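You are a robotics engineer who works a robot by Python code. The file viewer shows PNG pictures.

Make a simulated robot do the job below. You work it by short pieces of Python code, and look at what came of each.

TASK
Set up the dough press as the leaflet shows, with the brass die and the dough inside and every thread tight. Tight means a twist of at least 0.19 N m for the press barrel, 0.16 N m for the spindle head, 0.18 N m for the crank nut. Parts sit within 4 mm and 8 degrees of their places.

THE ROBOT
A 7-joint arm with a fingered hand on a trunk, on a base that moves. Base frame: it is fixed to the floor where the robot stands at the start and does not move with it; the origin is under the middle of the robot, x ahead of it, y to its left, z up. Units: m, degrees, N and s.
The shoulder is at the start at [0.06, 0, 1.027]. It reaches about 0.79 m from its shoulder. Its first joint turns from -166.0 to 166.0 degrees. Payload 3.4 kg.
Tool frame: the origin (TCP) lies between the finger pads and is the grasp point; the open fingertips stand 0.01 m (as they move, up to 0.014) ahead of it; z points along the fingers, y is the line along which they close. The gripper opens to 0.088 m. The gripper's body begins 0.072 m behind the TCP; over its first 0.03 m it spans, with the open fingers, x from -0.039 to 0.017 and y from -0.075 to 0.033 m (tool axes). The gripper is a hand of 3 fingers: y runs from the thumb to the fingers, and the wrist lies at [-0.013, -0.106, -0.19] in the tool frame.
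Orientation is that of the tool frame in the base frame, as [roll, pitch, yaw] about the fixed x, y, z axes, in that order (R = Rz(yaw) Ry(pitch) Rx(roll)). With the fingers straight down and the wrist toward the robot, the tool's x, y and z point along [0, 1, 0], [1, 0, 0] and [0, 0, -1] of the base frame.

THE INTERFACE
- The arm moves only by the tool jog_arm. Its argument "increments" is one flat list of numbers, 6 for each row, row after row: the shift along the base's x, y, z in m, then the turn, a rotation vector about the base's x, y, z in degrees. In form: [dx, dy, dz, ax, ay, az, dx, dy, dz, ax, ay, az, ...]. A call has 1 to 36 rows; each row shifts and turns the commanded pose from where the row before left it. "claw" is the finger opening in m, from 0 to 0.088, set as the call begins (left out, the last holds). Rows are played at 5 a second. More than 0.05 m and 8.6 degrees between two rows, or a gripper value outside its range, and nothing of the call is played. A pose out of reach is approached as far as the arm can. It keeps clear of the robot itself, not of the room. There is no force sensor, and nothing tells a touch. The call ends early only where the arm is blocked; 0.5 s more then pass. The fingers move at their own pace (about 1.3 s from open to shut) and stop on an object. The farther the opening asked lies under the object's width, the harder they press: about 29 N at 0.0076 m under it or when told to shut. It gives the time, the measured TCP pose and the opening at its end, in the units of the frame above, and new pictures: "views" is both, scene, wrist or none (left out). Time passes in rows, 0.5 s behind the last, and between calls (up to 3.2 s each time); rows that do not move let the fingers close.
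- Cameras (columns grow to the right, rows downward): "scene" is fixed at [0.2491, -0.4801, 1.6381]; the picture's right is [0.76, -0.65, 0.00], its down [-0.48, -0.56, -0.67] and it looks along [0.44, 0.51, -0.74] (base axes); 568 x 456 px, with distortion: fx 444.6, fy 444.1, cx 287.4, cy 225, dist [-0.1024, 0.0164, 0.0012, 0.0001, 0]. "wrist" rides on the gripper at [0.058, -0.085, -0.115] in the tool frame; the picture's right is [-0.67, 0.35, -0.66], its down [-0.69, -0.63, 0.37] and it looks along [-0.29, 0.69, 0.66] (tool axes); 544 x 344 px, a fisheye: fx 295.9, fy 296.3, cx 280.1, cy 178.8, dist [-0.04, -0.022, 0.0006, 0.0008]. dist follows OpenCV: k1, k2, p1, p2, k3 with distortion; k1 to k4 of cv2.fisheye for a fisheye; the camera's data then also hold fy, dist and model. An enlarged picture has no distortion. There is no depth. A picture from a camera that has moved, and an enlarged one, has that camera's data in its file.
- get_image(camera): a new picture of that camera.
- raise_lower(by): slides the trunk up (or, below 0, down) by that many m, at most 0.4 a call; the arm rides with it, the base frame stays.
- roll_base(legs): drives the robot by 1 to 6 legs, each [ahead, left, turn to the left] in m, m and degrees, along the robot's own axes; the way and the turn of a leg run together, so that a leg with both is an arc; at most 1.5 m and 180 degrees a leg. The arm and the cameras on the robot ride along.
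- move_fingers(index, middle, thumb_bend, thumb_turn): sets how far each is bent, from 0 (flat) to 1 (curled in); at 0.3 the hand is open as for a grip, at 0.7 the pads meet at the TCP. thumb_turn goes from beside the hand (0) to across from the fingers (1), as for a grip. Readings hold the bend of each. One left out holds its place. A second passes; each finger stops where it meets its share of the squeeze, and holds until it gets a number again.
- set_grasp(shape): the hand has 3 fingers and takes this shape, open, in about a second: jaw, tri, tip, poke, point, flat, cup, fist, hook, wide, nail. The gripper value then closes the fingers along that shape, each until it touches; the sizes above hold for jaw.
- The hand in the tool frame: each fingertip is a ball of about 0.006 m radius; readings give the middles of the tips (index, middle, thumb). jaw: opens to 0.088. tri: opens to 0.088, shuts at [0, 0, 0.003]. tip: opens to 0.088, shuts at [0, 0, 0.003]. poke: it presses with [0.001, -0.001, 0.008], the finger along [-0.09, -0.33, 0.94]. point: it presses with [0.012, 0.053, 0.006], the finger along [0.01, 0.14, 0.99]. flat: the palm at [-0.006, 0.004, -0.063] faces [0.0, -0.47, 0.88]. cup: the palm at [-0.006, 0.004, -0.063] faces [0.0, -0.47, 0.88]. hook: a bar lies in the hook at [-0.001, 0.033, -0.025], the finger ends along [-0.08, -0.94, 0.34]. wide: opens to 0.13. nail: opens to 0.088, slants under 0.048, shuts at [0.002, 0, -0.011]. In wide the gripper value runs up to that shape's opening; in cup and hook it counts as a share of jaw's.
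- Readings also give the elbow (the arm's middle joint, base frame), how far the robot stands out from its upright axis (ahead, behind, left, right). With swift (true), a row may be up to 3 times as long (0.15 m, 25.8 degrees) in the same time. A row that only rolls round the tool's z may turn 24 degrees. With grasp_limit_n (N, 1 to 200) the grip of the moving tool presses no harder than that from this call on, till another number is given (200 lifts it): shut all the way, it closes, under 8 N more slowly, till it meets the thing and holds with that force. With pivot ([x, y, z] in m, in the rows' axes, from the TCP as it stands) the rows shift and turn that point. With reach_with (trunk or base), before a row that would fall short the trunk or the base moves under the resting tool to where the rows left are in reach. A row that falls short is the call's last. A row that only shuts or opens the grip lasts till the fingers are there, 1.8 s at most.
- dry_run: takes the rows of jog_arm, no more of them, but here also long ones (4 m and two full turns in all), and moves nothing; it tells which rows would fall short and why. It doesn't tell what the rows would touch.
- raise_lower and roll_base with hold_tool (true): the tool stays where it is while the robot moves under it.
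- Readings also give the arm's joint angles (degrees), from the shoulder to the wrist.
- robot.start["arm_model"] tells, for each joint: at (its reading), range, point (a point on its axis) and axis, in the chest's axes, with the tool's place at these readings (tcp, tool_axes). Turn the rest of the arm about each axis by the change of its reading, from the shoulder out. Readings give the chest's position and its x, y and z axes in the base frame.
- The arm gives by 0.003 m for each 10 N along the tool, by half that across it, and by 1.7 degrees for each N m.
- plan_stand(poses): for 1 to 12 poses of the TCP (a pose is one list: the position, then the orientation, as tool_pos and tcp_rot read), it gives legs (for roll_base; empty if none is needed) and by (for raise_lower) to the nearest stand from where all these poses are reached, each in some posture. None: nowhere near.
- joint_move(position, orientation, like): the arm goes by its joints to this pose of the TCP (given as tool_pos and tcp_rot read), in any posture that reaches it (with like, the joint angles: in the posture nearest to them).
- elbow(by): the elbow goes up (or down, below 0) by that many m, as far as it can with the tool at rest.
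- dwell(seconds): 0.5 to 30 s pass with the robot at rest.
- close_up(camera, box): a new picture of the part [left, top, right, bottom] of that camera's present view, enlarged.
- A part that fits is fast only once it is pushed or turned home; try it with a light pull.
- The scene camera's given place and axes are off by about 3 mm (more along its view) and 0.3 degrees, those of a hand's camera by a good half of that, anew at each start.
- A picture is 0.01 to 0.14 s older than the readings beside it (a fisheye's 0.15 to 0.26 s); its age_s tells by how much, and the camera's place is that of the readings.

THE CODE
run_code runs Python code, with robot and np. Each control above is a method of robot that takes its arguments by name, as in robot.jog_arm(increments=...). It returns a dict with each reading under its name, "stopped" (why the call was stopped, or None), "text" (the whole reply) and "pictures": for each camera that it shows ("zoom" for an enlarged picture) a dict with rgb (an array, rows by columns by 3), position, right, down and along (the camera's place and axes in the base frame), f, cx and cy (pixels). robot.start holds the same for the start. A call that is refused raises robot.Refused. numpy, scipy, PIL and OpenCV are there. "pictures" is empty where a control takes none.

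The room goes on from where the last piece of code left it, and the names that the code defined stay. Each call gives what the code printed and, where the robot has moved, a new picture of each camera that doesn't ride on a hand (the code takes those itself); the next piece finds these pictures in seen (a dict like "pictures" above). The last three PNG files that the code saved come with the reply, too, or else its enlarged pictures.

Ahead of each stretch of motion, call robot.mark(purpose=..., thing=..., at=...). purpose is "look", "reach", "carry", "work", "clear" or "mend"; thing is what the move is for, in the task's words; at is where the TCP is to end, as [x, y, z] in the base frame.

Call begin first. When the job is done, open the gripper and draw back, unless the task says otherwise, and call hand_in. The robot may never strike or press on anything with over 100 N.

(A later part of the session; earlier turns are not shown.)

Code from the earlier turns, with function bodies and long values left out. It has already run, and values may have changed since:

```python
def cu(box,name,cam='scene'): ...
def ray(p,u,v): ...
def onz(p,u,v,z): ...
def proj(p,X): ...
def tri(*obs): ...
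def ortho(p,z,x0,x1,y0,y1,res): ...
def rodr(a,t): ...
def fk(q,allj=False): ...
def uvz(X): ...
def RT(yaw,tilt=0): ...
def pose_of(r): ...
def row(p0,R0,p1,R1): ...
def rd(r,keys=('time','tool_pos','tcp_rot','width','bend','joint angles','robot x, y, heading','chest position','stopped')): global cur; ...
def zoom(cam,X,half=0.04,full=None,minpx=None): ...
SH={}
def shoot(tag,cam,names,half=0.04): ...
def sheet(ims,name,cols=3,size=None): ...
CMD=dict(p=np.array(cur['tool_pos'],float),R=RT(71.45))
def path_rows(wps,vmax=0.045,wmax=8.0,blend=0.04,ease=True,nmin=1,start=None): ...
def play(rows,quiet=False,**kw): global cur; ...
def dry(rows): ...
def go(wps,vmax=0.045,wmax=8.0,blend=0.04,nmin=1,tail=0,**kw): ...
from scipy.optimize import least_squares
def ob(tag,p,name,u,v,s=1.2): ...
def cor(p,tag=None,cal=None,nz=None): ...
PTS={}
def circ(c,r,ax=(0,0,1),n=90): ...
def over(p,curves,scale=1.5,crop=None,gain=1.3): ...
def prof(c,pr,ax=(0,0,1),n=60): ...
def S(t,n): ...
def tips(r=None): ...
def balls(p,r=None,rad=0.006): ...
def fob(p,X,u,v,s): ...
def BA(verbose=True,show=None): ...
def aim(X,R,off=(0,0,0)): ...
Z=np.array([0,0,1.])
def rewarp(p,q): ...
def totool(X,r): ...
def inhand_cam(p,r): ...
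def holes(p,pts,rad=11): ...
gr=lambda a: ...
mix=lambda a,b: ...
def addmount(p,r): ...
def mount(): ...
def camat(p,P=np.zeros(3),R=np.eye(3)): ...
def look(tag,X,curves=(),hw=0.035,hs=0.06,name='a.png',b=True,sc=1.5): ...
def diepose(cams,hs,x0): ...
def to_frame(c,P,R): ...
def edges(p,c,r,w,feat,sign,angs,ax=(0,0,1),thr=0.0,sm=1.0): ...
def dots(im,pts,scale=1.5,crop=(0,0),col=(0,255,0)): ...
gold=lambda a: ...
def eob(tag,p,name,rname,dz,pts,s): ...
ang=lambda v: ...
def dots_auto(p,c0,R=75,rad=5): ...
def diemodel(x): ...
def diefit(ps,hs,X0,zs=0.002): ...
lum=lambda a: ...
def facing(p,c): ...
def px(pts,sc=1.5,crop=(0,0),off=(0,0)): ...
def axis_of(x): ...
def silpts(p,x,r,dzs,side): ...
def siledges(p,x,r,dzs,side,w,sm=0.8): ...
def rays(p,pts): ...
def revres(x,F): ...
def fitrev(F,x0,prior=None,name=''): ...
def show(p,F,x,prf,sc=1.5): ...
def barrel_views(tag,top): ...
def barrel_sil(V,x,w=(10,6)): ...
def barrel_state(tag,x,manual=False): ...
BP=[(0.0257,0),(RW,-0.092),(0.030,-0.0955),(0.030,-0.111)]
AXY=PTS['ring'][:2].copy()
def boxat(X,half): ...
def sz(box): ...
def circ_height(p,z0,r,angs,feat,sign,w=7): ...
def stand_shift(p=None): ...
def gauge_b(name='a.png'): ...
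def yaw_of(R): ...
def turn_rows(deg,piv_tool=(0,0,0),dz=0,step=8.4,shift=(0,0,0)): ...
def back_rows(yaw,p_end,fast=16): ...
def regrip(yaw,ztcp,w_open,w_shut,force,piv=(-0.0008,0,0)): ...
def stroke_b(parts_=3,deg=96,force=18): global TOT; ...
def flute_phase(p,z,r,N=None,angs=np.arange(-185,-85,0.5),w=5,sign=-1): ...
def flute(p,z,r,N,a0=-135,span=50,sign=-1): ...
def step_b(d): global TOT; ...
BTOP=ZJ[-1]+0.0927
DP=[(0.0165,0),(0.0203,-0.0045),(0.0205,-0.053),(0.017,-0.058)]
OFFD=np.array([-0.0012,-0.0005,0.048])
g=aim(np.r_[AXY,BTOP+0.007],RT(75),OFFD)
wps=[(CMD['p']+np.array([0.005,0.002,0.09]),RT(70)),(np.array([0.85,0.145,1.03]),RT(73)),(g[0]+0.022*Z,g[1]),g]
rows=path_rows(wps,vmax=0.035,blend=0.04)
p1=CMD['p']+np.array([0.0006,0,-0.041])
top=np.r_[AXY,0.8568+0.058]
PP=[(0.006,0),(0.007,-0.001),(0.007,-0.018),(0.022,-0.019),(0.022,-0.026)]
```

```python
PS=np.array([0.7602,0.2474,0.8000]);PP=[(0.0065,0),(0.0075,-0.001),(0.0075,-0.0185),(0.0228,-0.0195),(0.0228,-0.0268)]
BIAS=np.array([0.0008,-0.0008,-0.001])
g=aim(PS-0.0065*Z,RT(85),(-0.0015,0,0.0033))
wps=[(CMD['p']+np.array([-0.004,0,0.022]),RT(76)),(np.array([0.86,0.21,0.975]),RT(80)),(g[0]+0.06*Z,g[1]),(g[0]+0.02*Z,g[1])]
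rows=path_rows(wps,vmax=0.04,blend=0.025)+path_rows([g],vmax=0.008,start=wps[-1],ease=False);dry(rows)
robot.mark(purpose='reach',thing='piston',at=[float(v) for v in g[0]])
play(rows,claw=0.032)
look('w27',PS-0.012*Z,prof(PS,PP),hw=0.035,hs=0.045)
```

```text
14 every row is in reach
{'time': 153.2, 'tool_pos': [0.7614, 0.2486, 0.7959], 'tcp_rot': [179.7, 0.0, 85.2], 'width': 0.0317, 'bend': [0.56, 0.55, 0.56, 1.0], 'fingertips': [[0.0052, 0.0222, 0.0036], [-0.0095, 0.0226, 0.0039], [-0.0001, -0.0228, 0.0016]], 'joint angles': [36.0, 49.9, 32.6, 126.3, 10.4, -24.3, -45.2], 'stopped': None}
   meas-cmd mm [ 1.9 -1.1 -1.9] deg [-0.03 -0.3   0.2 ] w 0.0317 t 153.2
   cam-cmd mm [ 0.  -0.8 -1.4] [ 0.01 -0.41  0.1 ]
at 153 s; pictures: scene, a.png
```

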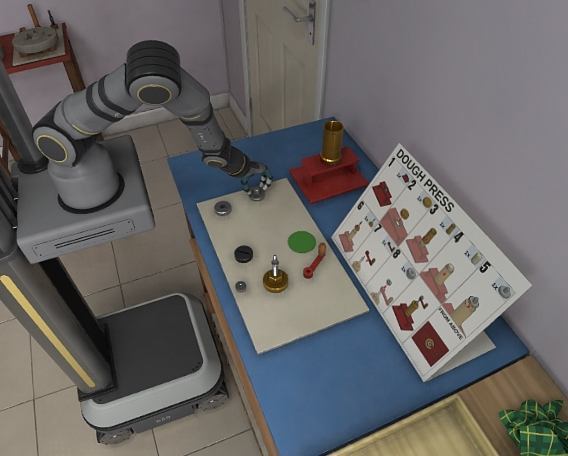

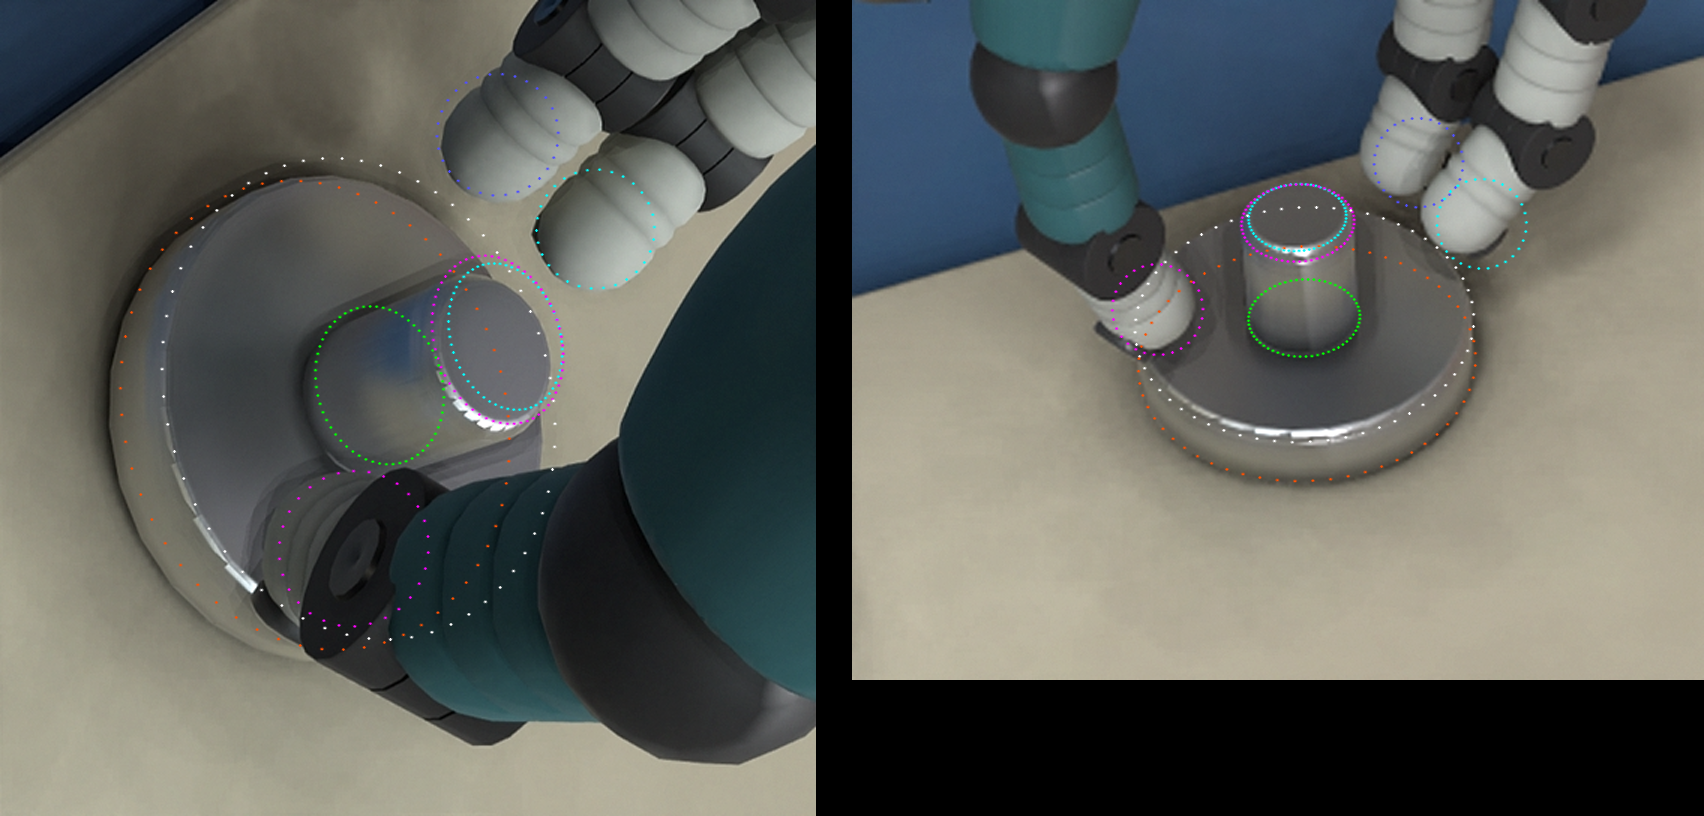

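```python
c=camat(SH['w27','w']);print(onz(c,*px([(494,350)])[0],-0.0035))
play([[0]*6],claw=0.002,grasp_limit_n=12)
look('w28',PS-0.012*Z,prof(PS,PP),hw=0.035,hs=0.045)
```

```text
[-0.0009483  -0.00257787 -0.0035    ]
{'time': 154.8, 'tool_pos': [0.7613, 0.2487, 0.7957], 'tcp_rot': [179.7, 0.0, 85.2], 'width': 0.0091, 'bend': [0.69, 0.67, 0.65, 1.0], 'fingertips': [[0.0056, 0.0083, 0.0023], [-0.0107, 0.0096, 0.0028], [0.0013, -0.0112, 0.0019]], 'joint angles': [36.0, 50.0, 32.6, 126.3, 10.3, -24.4, -45.2], 'stopped': None}
   meas-cmd mm [ 1.8 -1.  -2.1] deg [-0.03 -0.3   0.2 ] w 0.0091 t 154.8
   cam-cmd mm [ 0.  -0.6 -1.7] [-0.   -0.42  0.1 ]
at 155 s; pictures: scene, a.png
```

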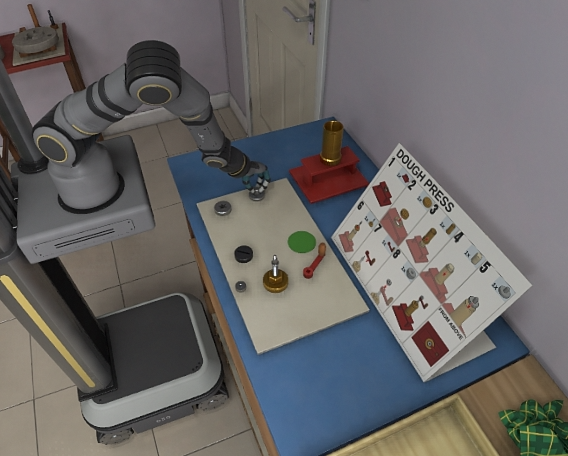

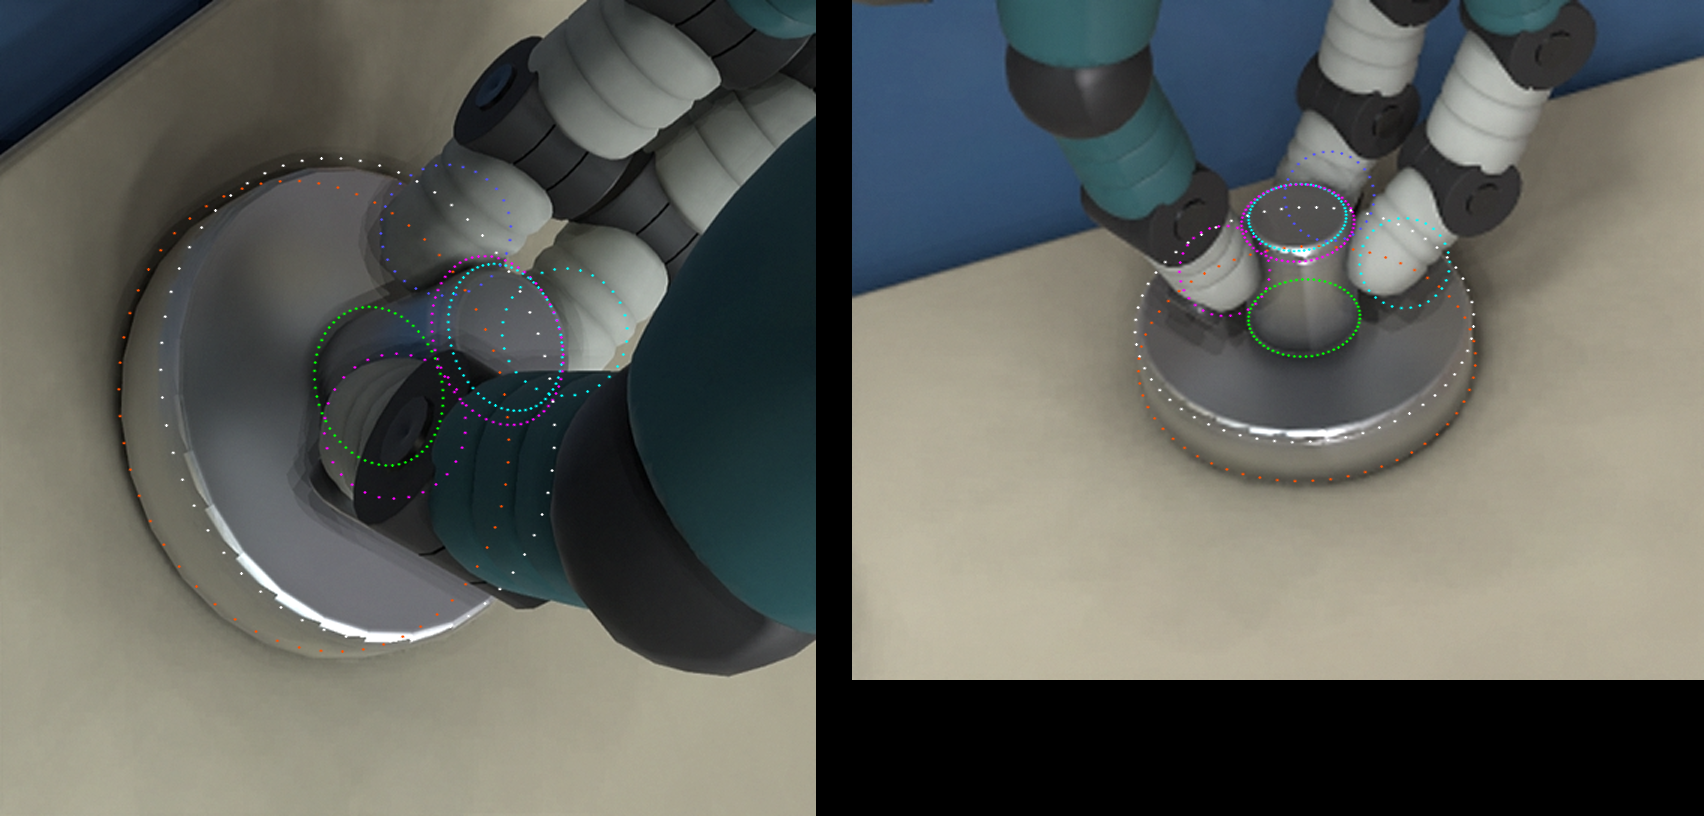

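```python
BIAS=np.array([0.0018,-0.0007,-0.0018])
g=aim(np.r_[AXY,BTOP+0.007],RT(80),(-0.0015,-0.001,0.0232))
wps=[(CMD['p']+np.array([0.003,0,0.09]),RT(85)),(np.array([0.85,0.215,1.0]),RT(82)),(g[0]+0.02*Z,g[1]),g]
rows=path_rows(wps,vmax=0.035,blend=0.04);dry(rows)
robot.mark(purpose='carry',thing='piston',at=[float(v) for v in g[0]-0.022*Z])
play(rows)
top=np.r_[AXY,BTOP+0.007+0.0275]
look('w29',top-0.025*Z,prof(top,PP)+prof(np.r_[AXY,BTOP],BP[:1]),hw=0.04,hs=0.045,b=False)
```

```text
13 every row is in reach
{'time': 158.0, 'tool_pos': [0.9701, 0.178, 0.9789], 'tcp_rot': [-179.9, 0.2, 80.0], 'width': 0.0083, 'bend': [0.7, 0.67, 0.65, 1.0], 'fingertips': [[0.0045, 0.0073, 0.0027], [-0.0082, 0.0091, 0.0035], [0.0001, -0.0108, 0.0025]], 'joint angles': [-0.6, 47.8, -1.3, 66.2, 12.0, 29.8, -17.1], 'stopped': None}
   meas-cmd mm [ 2.4  0.5 -2.3] deg [-0.18  0.13 -0.  ] w 0.0083 t 158.0
   cam-cmd mm [ 4.4  1.4 -2.1] [-0.07  0.16  0.02]
at 158 s; pictures: scene, a.png
```

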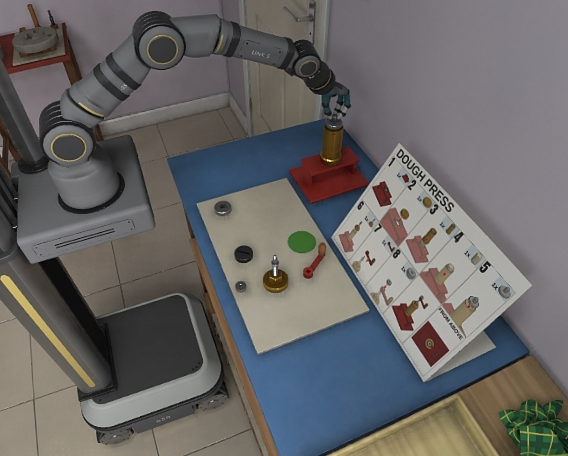

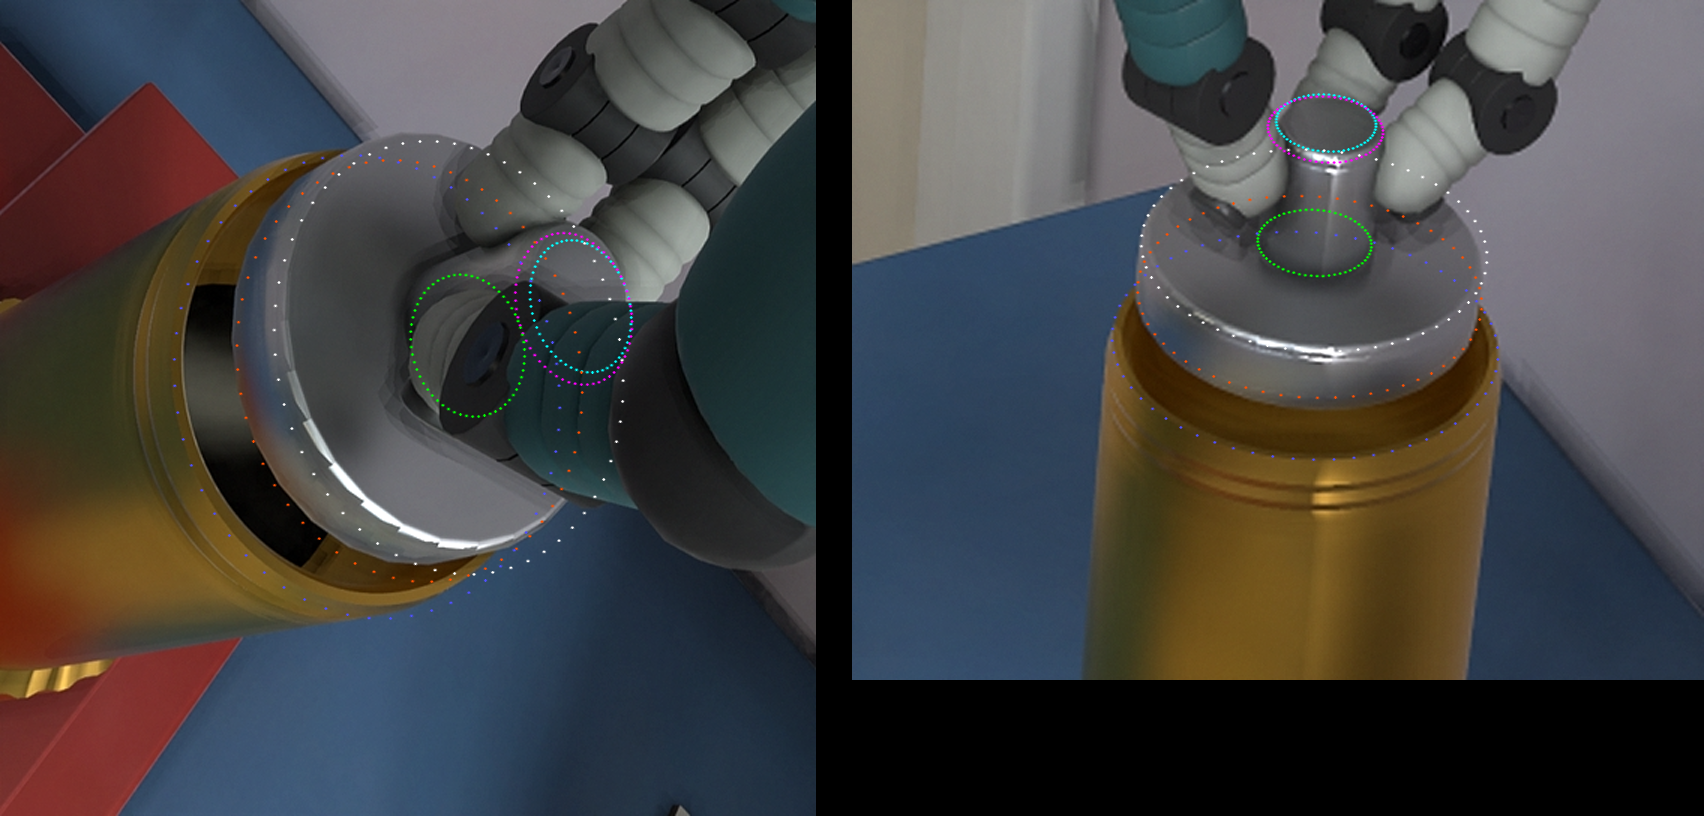

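```python
def shifted(p,d): q=dict(p);q['position']=p['position']+d;return q
def fitrel(Fw,Fs,Rw,xref,x0,name='',sig=0.001,prior=None):
    """part pose with the wrist camera's place refined on a known solid (features Rw at pose xref)"""
    def parts_(y):
        d=y[5:];sh=lambda F:[(shifted(f[0],d),*f[1:]) for f in F]
        return revres(y[:5],sh(Fw))+revres(y[:5],Fs)+revres(xref,sh(Rw))
    f=lambda y:np.r_[np.concatenate(parts_(y))/0.0002,y[5:]/sig,prior(y) if prior else []]
    s=least_squares(f,np.r_[x0,0,0,0],x_scale=[1e-3]*3+[.01]*2+[1e-3]*3,loss='soft_l1');y=s.x;sd=np.sqrt(np.diag(np.linalg.pinv(s.jac.T@s.jac)))
    print(name,'at',y[:3].round(4),'tilt',np.degrees(y[3:5]).round(2),'cam shift',(y[5:]*1e3).round(1),'sd',(sd[:3]*1e3).round(2),np.degrees(sd[3:5]).round(2),'res',[round(float(np.median(e))*1e3,2) for e in parts_(y)]);return y
pw=cor(SH['w29','w']);ps=cor(SH['w29','s']);o=(852,0)
xr=np.r_[AXY,BTOP,0,0]
Ei=edges(shifted(pw,np.array([-0.0015,-0.001,0])),xr[:3],0.0246,5,lum,1,np.arange(100,185,6))
Rw=[(pw,'circ',0.0246,0,Ei),(pw,'circ',0.0257,0,px([(330,151),(380,604),(440,592)]))]
Fw=[(pw,'circ',0.0228,-0.0268,px([(234,345),(240,400),(262,460),(300,510),(350,545),(245,260),(280,195)])),(pw,'circ',0.0228,-0.0195,px([(400,133),(450,138)])),(pw,'circ',0.0224,-0.0189,px([(290,390),(315,445),(355,495),(405,530),(460,546)]))]
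Fs=[(ps,'circ',0.0228,-0.0268,px([(1310,408),(1230,395),(1390,393),(1165,350),(1455,345)],off=o)),(ps,'sil',0.0228,0,px([(1137,270),(1482,275)],off=o)),(ps,'circ',0.0224,-0.0189,px([(1250,339),(1320,351)],off=o)),(ps,'pt',0,0,px([(1326,124)],off=o))]
y=fitrel(Fw,Fs,Rw,xr,np.r_[top,0,0]);a=axis_of(y);print('disc bottom - mouth',(y[:3]-0.0275*a-xr[:3]).round(4))
pw2=shifted(pw,y[5:])
im=over(pw2,prof(y[:3],PP,a)+prof(xr[:3],[(0.0246,0)]))
for f in Fw+Rw: dots(im,f[4],col=(255,255,0))
sheet([im,show(ps,Fs,y,PP)],'a.png',2)
```

```text
at [0.9686 0.1752 0.9832] tilt [ 0.05 -2.34] cam shift [-1.9  0.4  2.2] sd [0.33 0.23 0.28] [0.84 0.83] res [0.06, -0.28, -0.44, 0.3, -0.15, 0.04, -0.28, 0.06, 0.06]
disc bottom - mouth [0.0003 0.0008 0.0064]
at 158 s; pictures: a.png
```

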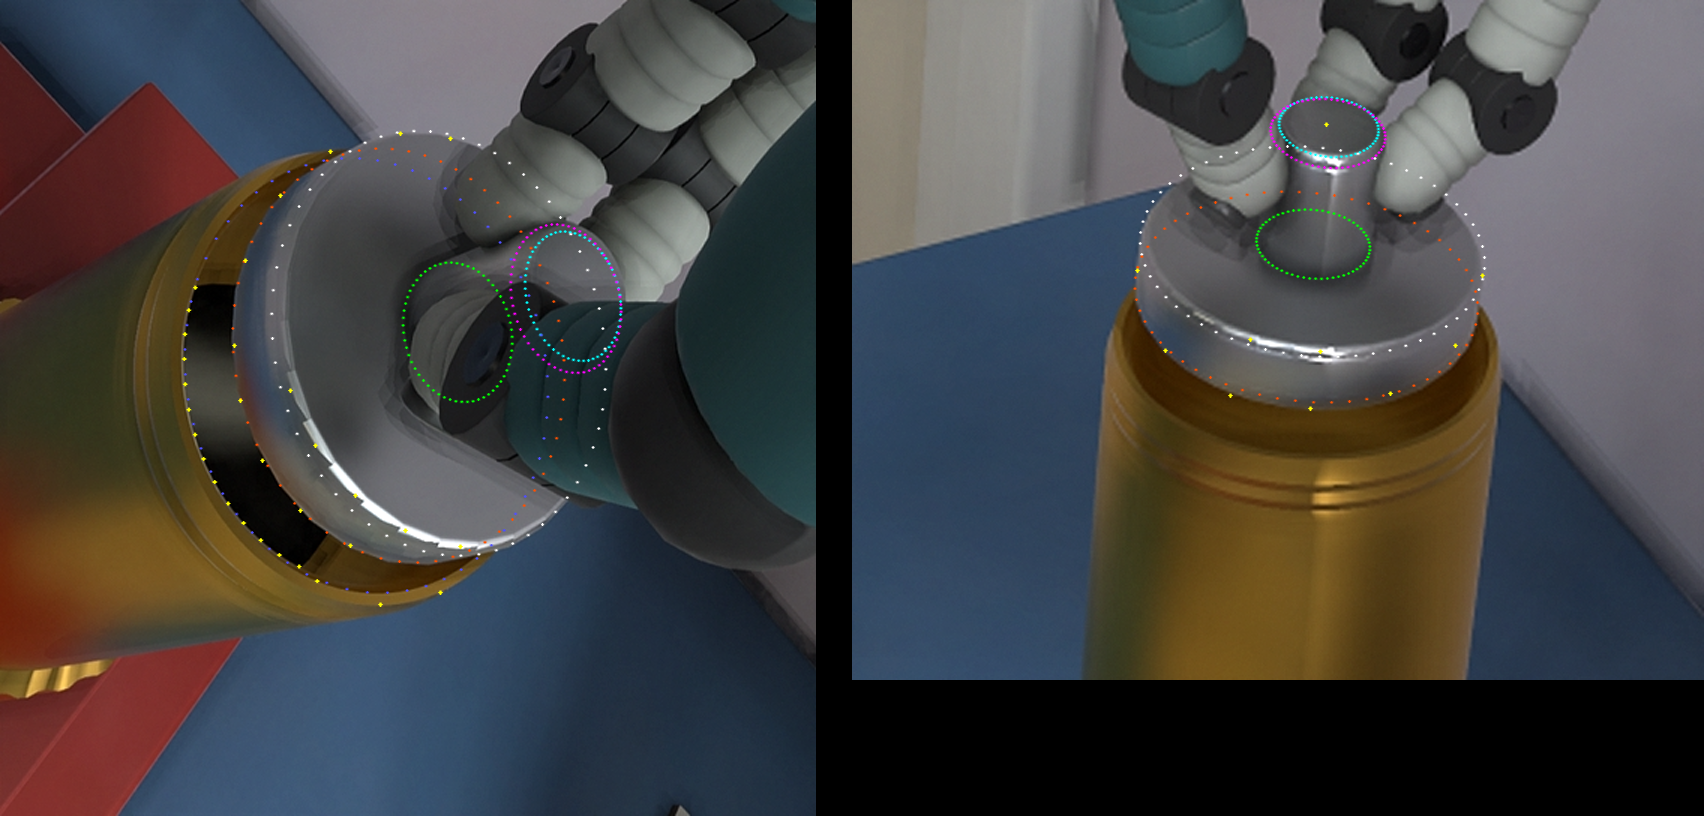

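```python
p1=CMD['p']+np.array([-0.0007,-0.0005,-0.004]);p2=p1-0.018*Z
robot.mark(purpose='carry',thing='piston',at=[float(v) for v in p2])
go([(p1,CMD['R']),(p2,CMD['R'])],vmax=0.005,blend=0.002)
top=np.r_[AXY,y[2]-0.022]
look('w30',top-0.01*Z,prof(top,PP)+prof(np.r_[AXY,BTOP],BP[:1]),hw=0.04,hs=0.045,b=False)
```

```text
{'time': 159.8, 'tool_pos': [0.9697, 0.1765, 0.9574], 'tcp_rot': [180.0, 0.2, 80.0], 'width': 0.0083, 'bend': [0.69, 0.66, 0.65, 1.0], 'fingertips': [[0.0057, 0.008, 0.0031], [-0.0085, 0.0103, 0.0033], [0.0009, -0.0098, 0.0022]], 'joint angles': [0.2, 49.4, -0.4, 67.6, 12.3, 26.8, -18.2], 'stopped': None}
   meas-cmd mm [ 2.7 -0.5 -1.8] deg [-0.2   0.03 -0.  ] w 0.0083 t 159.8
   cam-cmd mm [ 2.4  1.2 -2.9] [-0.21  0.04 -0.06]
at 160 s; pictures: scene, a.png
```

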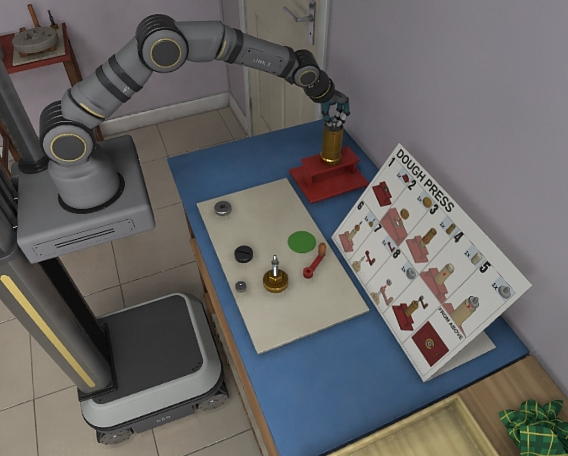

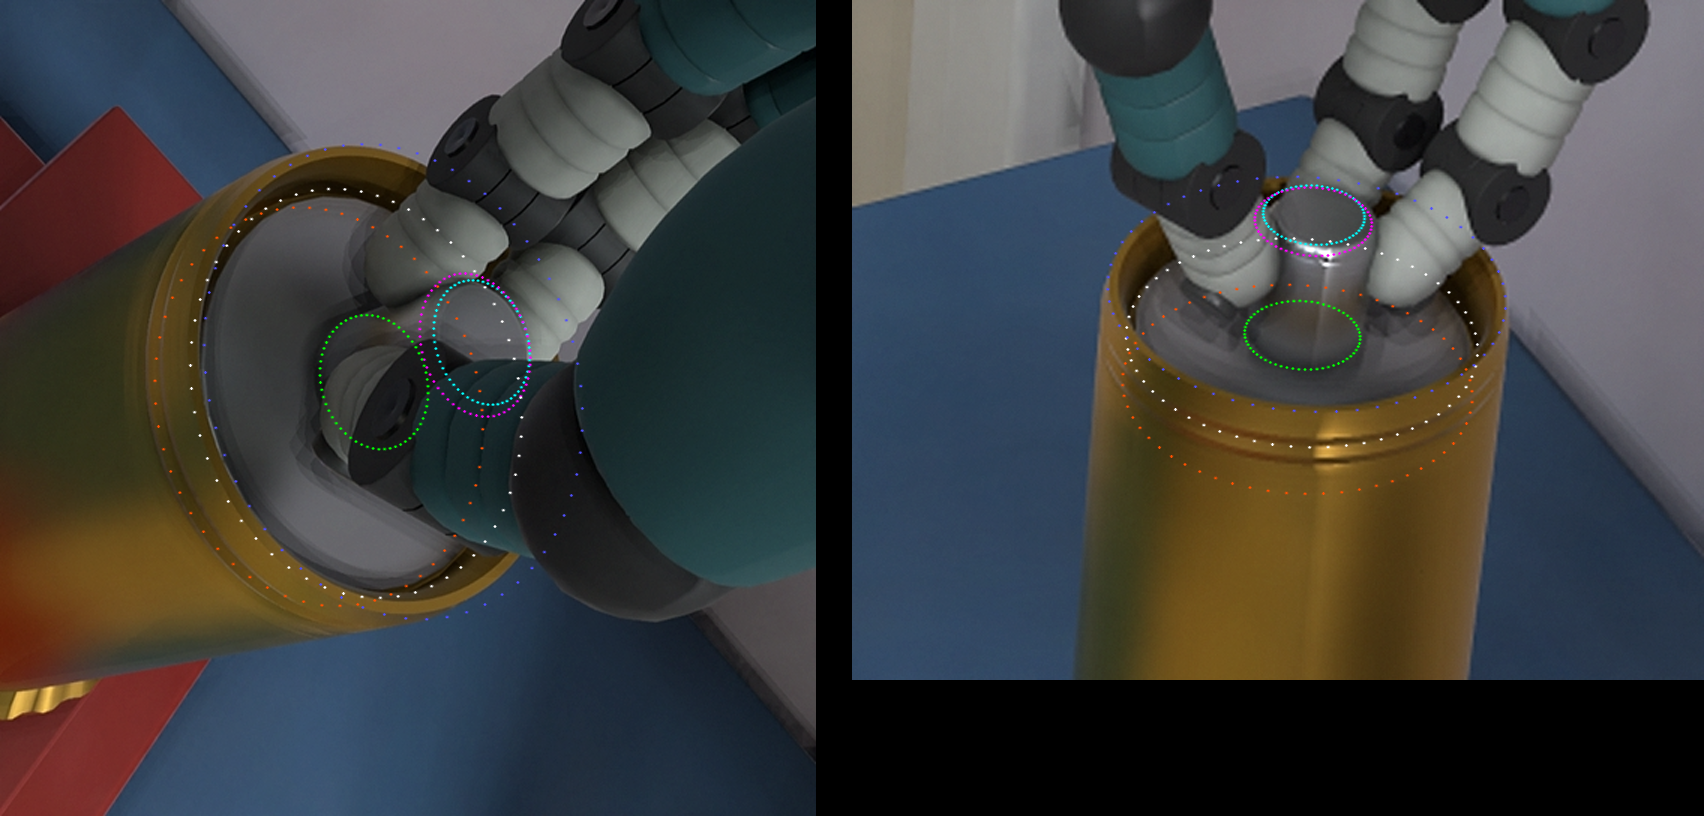

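```python
robot.mark(purpose='clear',thing='piston',at=[float(v) for v in CMD['p']])
play([[0]*6],claw=0.021)
top=np.r_[AXY,0.915+0.0275]
look('w31',top,prof(top,PP[:4])+prof(np.r_[AXY,BTOP],BP[:1]),hw=0.04,hs=0.045,b=False)
HP=[(0.002,0),(0.003,-0.001),(0.003,-0.012),(0.009,-0.025),(0.009,-0.028),(0.0057,-0.066),(0.0165,-0.066),(0.0165,-0.083),(0.0295,-0.084),(0.0305,-0.10)]
zs=zoom('scene',PTS['stud']-0.05*Z,0.06);SH['s31','head']=zs
sheet([over(cor(zs),prof(PTS['stud'],HP,n=40)),over(S('w3','head'),prof(PTS['stud'],HP,n=40)),over(S('w4','head'),prof(PTS['stud'],HP,n=40)),over(S('w3','crank'),prof(PTS['stud'],HP,n=40))],'b.png',2)
```

```text
{'time': 161.1, 'tool_pos': [0.9684, 0.1766, 0.9562], 'tcp_rot': [-179.9, 0.2, 80.0], 'width': 0.0215, 'bend': [0.61, 0.61, 0.6, 1.0], 'fingertips': [[0.006, 0.0161, 0.003], [-0.0095, 0.0152, 0.0024], [-0.0001, -0.0168, 0.0023]], 'joint angles': [0.2, 49.4, -0.4, 67.7, 12.3, 26.8, -18.2], 'stopped': None}
   meas-cmd mm [ 1.4 -0.4 -3. ] deg [-0.18  0.13 -0.  ] w 0.0215 t 161.1
   cam-cmd mm [ 2.   0.3 -0.7] [-0.07  0.05 -0.06]
Traceback (most recent call last):
  File "code72", line 8, in <module>
    sheet([over(cor(zs),prof(PTS['stud'],HP,n=40)),over(S('w3','head'),prof(PTS['stud'],HP,n=40)),over(S('w4','head'),prof(PTS['stud'],HP,n=40)),over(S('w3','crank'),prof(PTS['stud'],HP,n=40))],'b.png',2)
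                                                                                                       ~^^^^^^^^^^^^^
  File "code18", line 15, in S
    def S(t,n): return cor(SH[t,n],t)
                           ~~^^^^^
KeyError: ('w4', 'head')
at 161 s; pictures: scene, a.png
```

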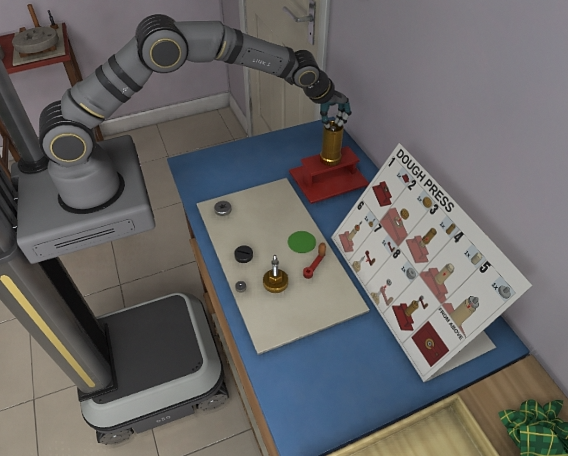

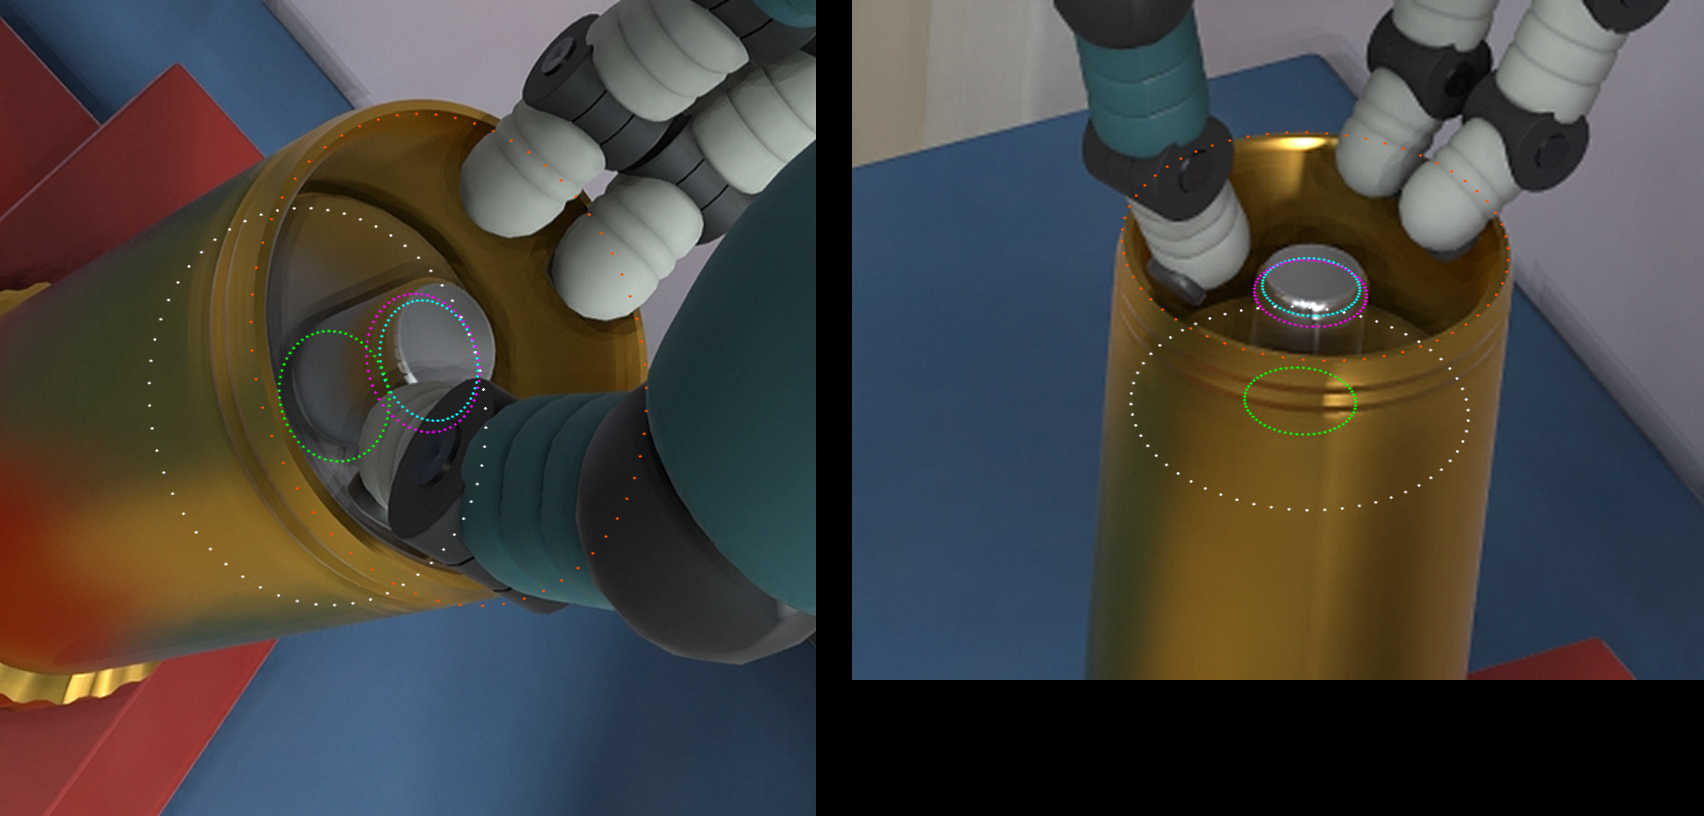

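```python
sheet([over(cor(zs),prof(PTS['stud'],HP,n=40)),over(S('w3','head'),prof(PTS['stud'],HP,n=40)),over(S('w1','head'),prof(PTS['stud'],HP,n=40)),over(S('w3','crank'),prof(PTS['stud'],HP,n=40))],'b.png',2)
print(PTS['stud'],PTS['crank'],PTS['knob'],PTS['nut'])
```

```text
[ 0.61554243 -0.00996894  0.87390218] [ 0.68836481 -0.04325315  0.78580289] [ 0.75046058 -0.02239255  0.81871403] [0.54263361 0.02747388 0.78532216]
at 161 s; pictures: b.png
```

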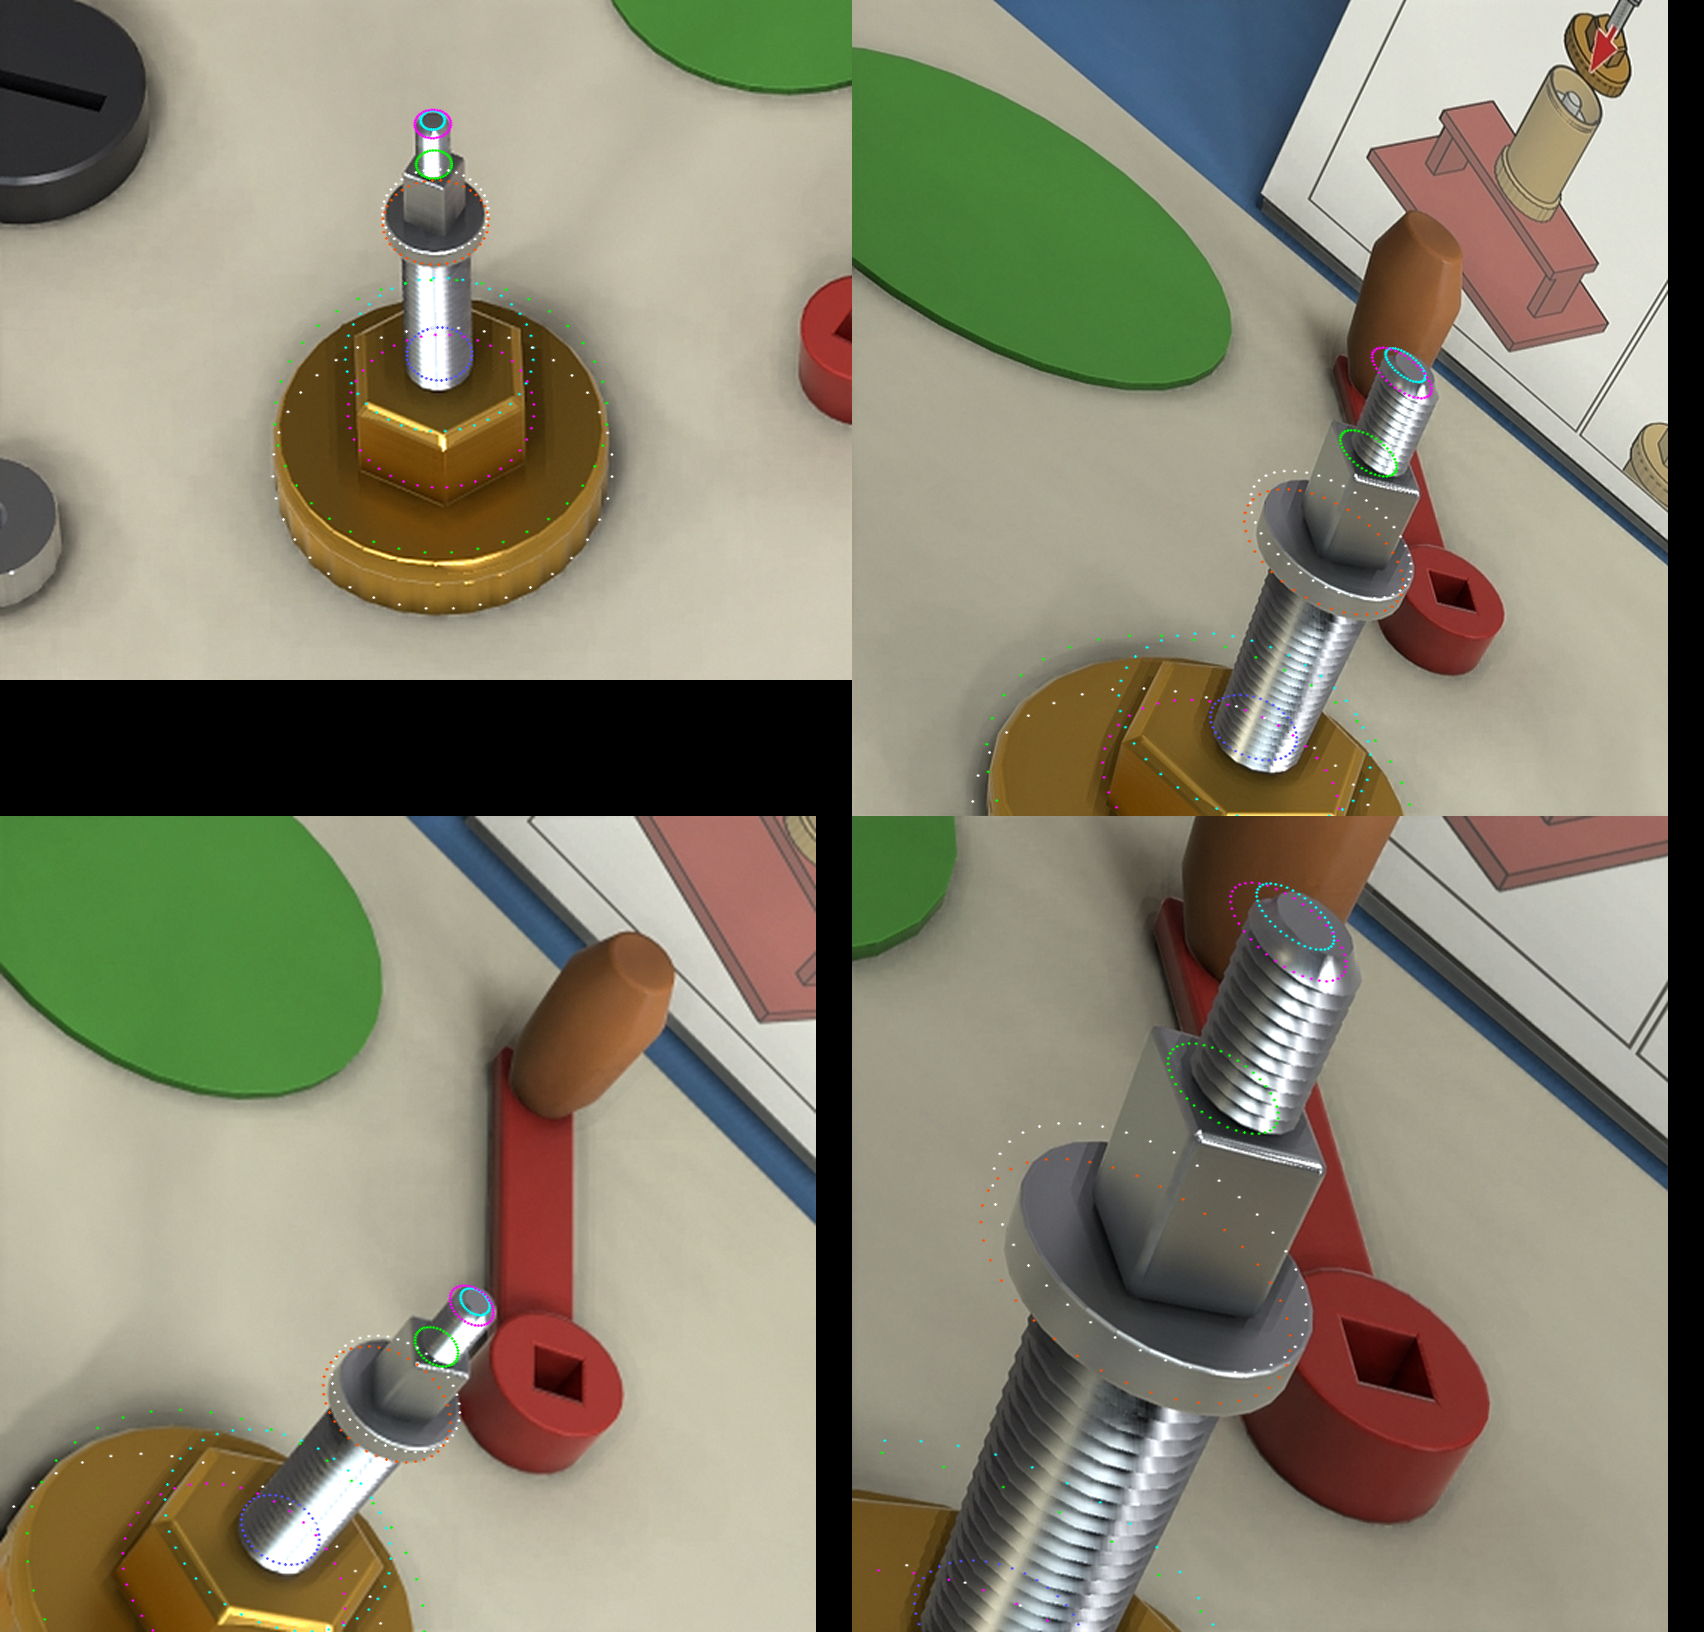

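```python
P,R=CMD['p']+np.array([0.002,0,-0.002]),CMD['R']
zs=cor(zoom('scene',P+0.06*Z,0.075));full=SH['w31','full']
zw=camat(robot.close_up(camera='wrist',box=[230,60,470,300])['pictures']['zoom'],P,R)
line=np.array([P+R@np.array([-0.001,0,-d]) for d in np.arange(0,0.101,0.002)]);ticks=np.array([circ(P+R@np.array([-0.001,0,-d]),0.003,n=20) for d in (0.05,0.06,0.07,0.08,0.09)]).reshape(-1,3)
sheet([over(z,[line,ticks],1.6,gain=1.8) for z in (zs,zw)],'a.png',2)
```

```text
at 161 s; pictures: a.png
```

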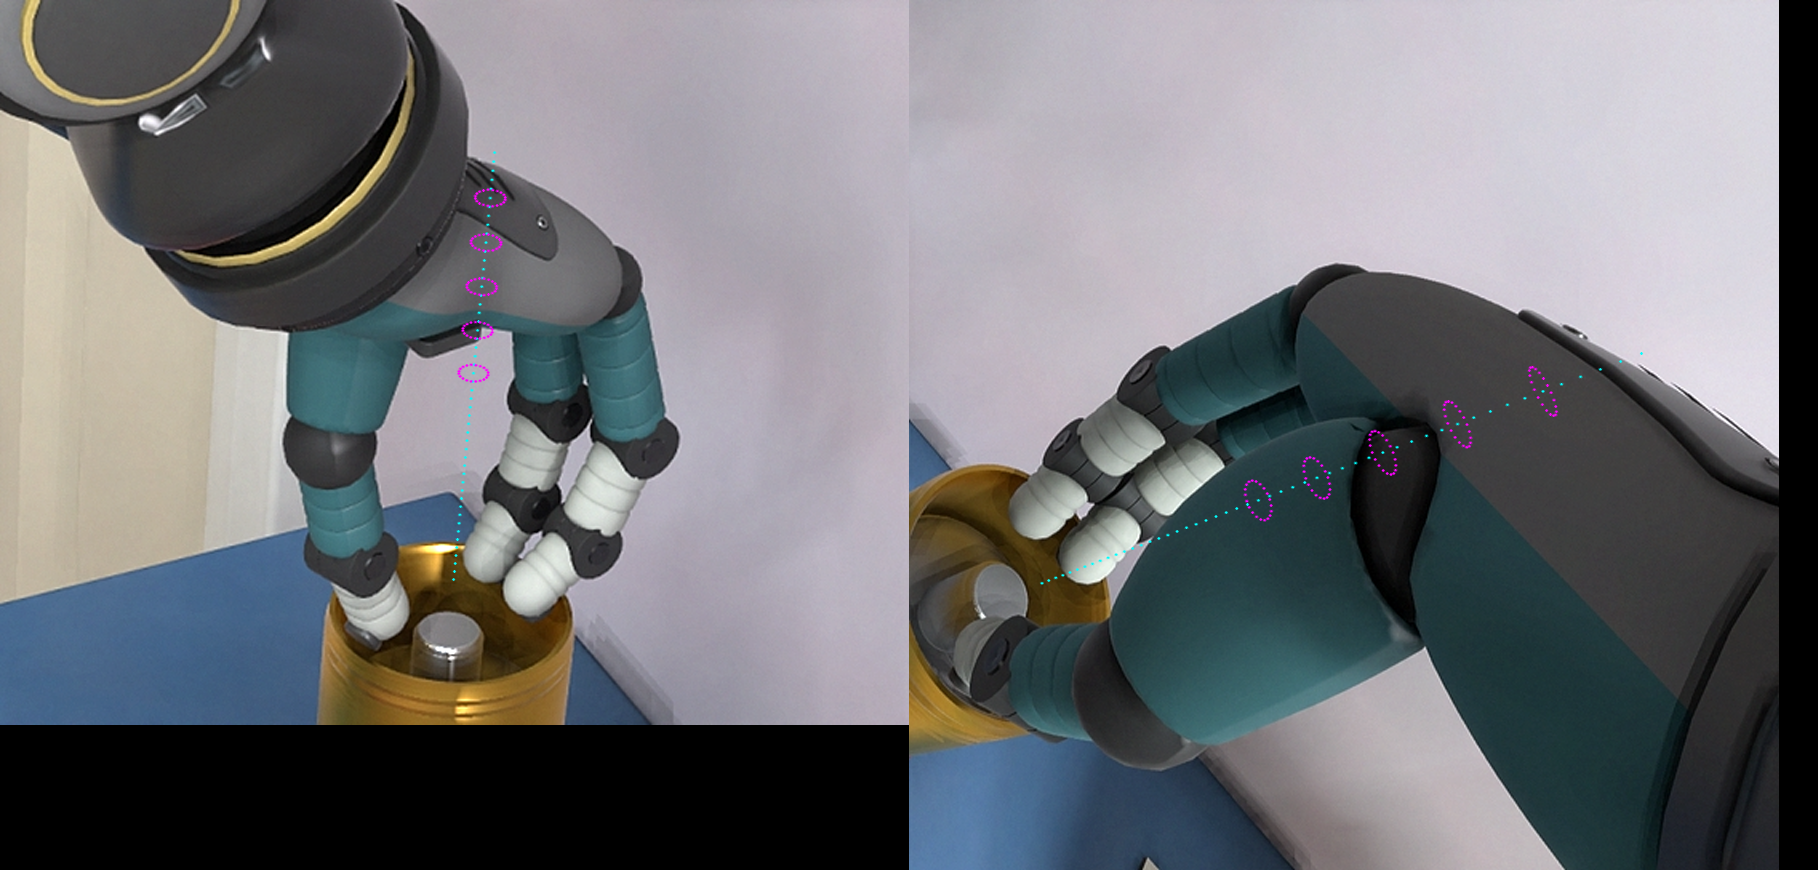

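```python
def poly(c,n,apo,a0,dz,m=8):
    R_=apo/np.cos(np.pi/n);A=np.radians(a0)+np.pi/n+np.arange(n+1)*2*np.pi/n;Vv=np.c_[R_*np.cos(A),R_*np.sin(A),np.full(n+1,dz)]+c
    return np.vstack([Vv[i]+(Vv[i+1]-Vv[i])*t for i in range(n) for t in np.arange(m)/m])
ps=cor(SH['s31','head']);HD=PTS['stud'].copy()
for name,dz,pts in (('hex bottom',-0.087,[(446,505),(361,470),(526,463)]),('hex top',-0.070,[(443,446),(359,410),(524,404)]),('square top',-0.012,[(443,182),(405,171),(465,160)])):
    for u,v in px(pts):
        d=onz(ps,u,v,HD[2]+dz)-HD;print(name,np.linalg.norm(d[:2]).round(4),np.degrees(np.arctan2(d[1],d[0])).round(1))
pw=S('w3','crank')
Q=np.array([onz(pw,u,v,HD[2]-0.012) for u,v in px([(1155,1025),(1199,1135),(1325,1168)],off=(852,816))]);print('square edges',[(np.linalg.norm(e).round(4),np.degrees(np.arctan2(e[1],e[0])).round(1)) for e in np.diff(Q,axis=0)])
Q=np.array([onz(pw,u,v,0.7858) for u,v in px([(1339,1316),(1421,1338),(1440,1404),(1360,1380),(1339,1316)],off=(852,816))]);print('crank hole edges',[(np.linalg.norm(e).round(4),np.degrees(np.arctan2(e[1],e[0])).round(1)) for e in np.diff(Q,axis=0)])
d=PTS['knob']-PTS['crank'];print('crank arm',np.linalg.norm(d[:2]),np.degrees(np.arctan2(d[1],d[0])))
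for a,b in (('NL','FL'),('NR','FR')): d=PTS[b]-PTS[a];print(np.degrees(np.arctan2(d[1],d[0])))
```

```text
hex bottom 0.0176 -126.6
hex bottom 0.0173 175.5
hex bottom 0.0175 -70.1
hex top 0.0169 -127.4
hex top 0.0167 173.3
hex top 0.0169 -68.6
square top 0.0042 -107.0
square top 0.005 157.0
square top 0.0054 -31.4
square edges [(np.float64(0.0075), np.float64(-156.1)), (np.float64(0.0073), np.float64(-67.5))]
crank hole edges [(np.float64(0.0096), np.float64(-72.4)), (np.float64(0.0092), np.float64(-162.8)), (np.float64(0.0092), np.float64(103.5)), (np.float64(0.0086), np.float64(19.8))]
crank arm 0.06550609698371569 18.56938946420152
-16.449128997673508
-16.70847176248187
at 161 s; pictures: none, as the robot has not moved
```

```python
HP=[(0.002,0),(0.003,-0.012),(0.0085,-0.0258),(0.0058,-0.069),(0.029,-0.087),(0.030,-0.102)]
BIAS=np.array([0.0008,-0.0008,-0.0015])
g=aim(HD-0.042*Z,RT(108),(-0.002,0,0.0033))
wps=[(CMD['p']+np.array([-0.004,0,0.028]),RT(81)),(np.array([0.85,0.125,0.98]),RT(90)),(g[0]+np.array([0.01,0.005,0.095]),g[1]),(g[0]+0.055*Z,g[1])]
rows=path_rows(wps,vmax=0.04,blend=0.025)+path_rows([g],vmax=0.014,start=wps[-1],ease=False)[:]
dry(rows)
robot.mark(purpose='reach',thing='spindle head',at=[float(v) for v in g[0]])
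play(rows,claw=0.036)
look('w32',HD-0.055*Z,prof(HD,HP,n=40),hw=0.055,hs=0.065)
```

```text
18 every row is in reach
{'time': 165.2, 'tool_pos': [0.6154, -0.0073, 0.8352], 'tcp_rot': [179.7, 0.1, 108.1], 'width': 0.0364, 'bend': [0.54, 0.54, 0.52, 1.0], 'fingertips': [[0.0063, 0.0238, 0.0028], [-0.0095, 0.0238, 0.0034], [-0.0003, -0.0248, 0.0022]], 'joint angles': [72.6, 53.0, 25.5, 95.6, 27.4, 39.6, -115.0], 'stopped': None}
   meas-cmd mm [ 1.3 -0.  -1.5] deg [-0.   -0.32  0.1 ] w 0.0364 t 165.2
   cam-cmd mm [ 2.  -0.  -3.2] [ 0.13 -0.29  0.09]
at 165 s; pictures: scene, a.png
```

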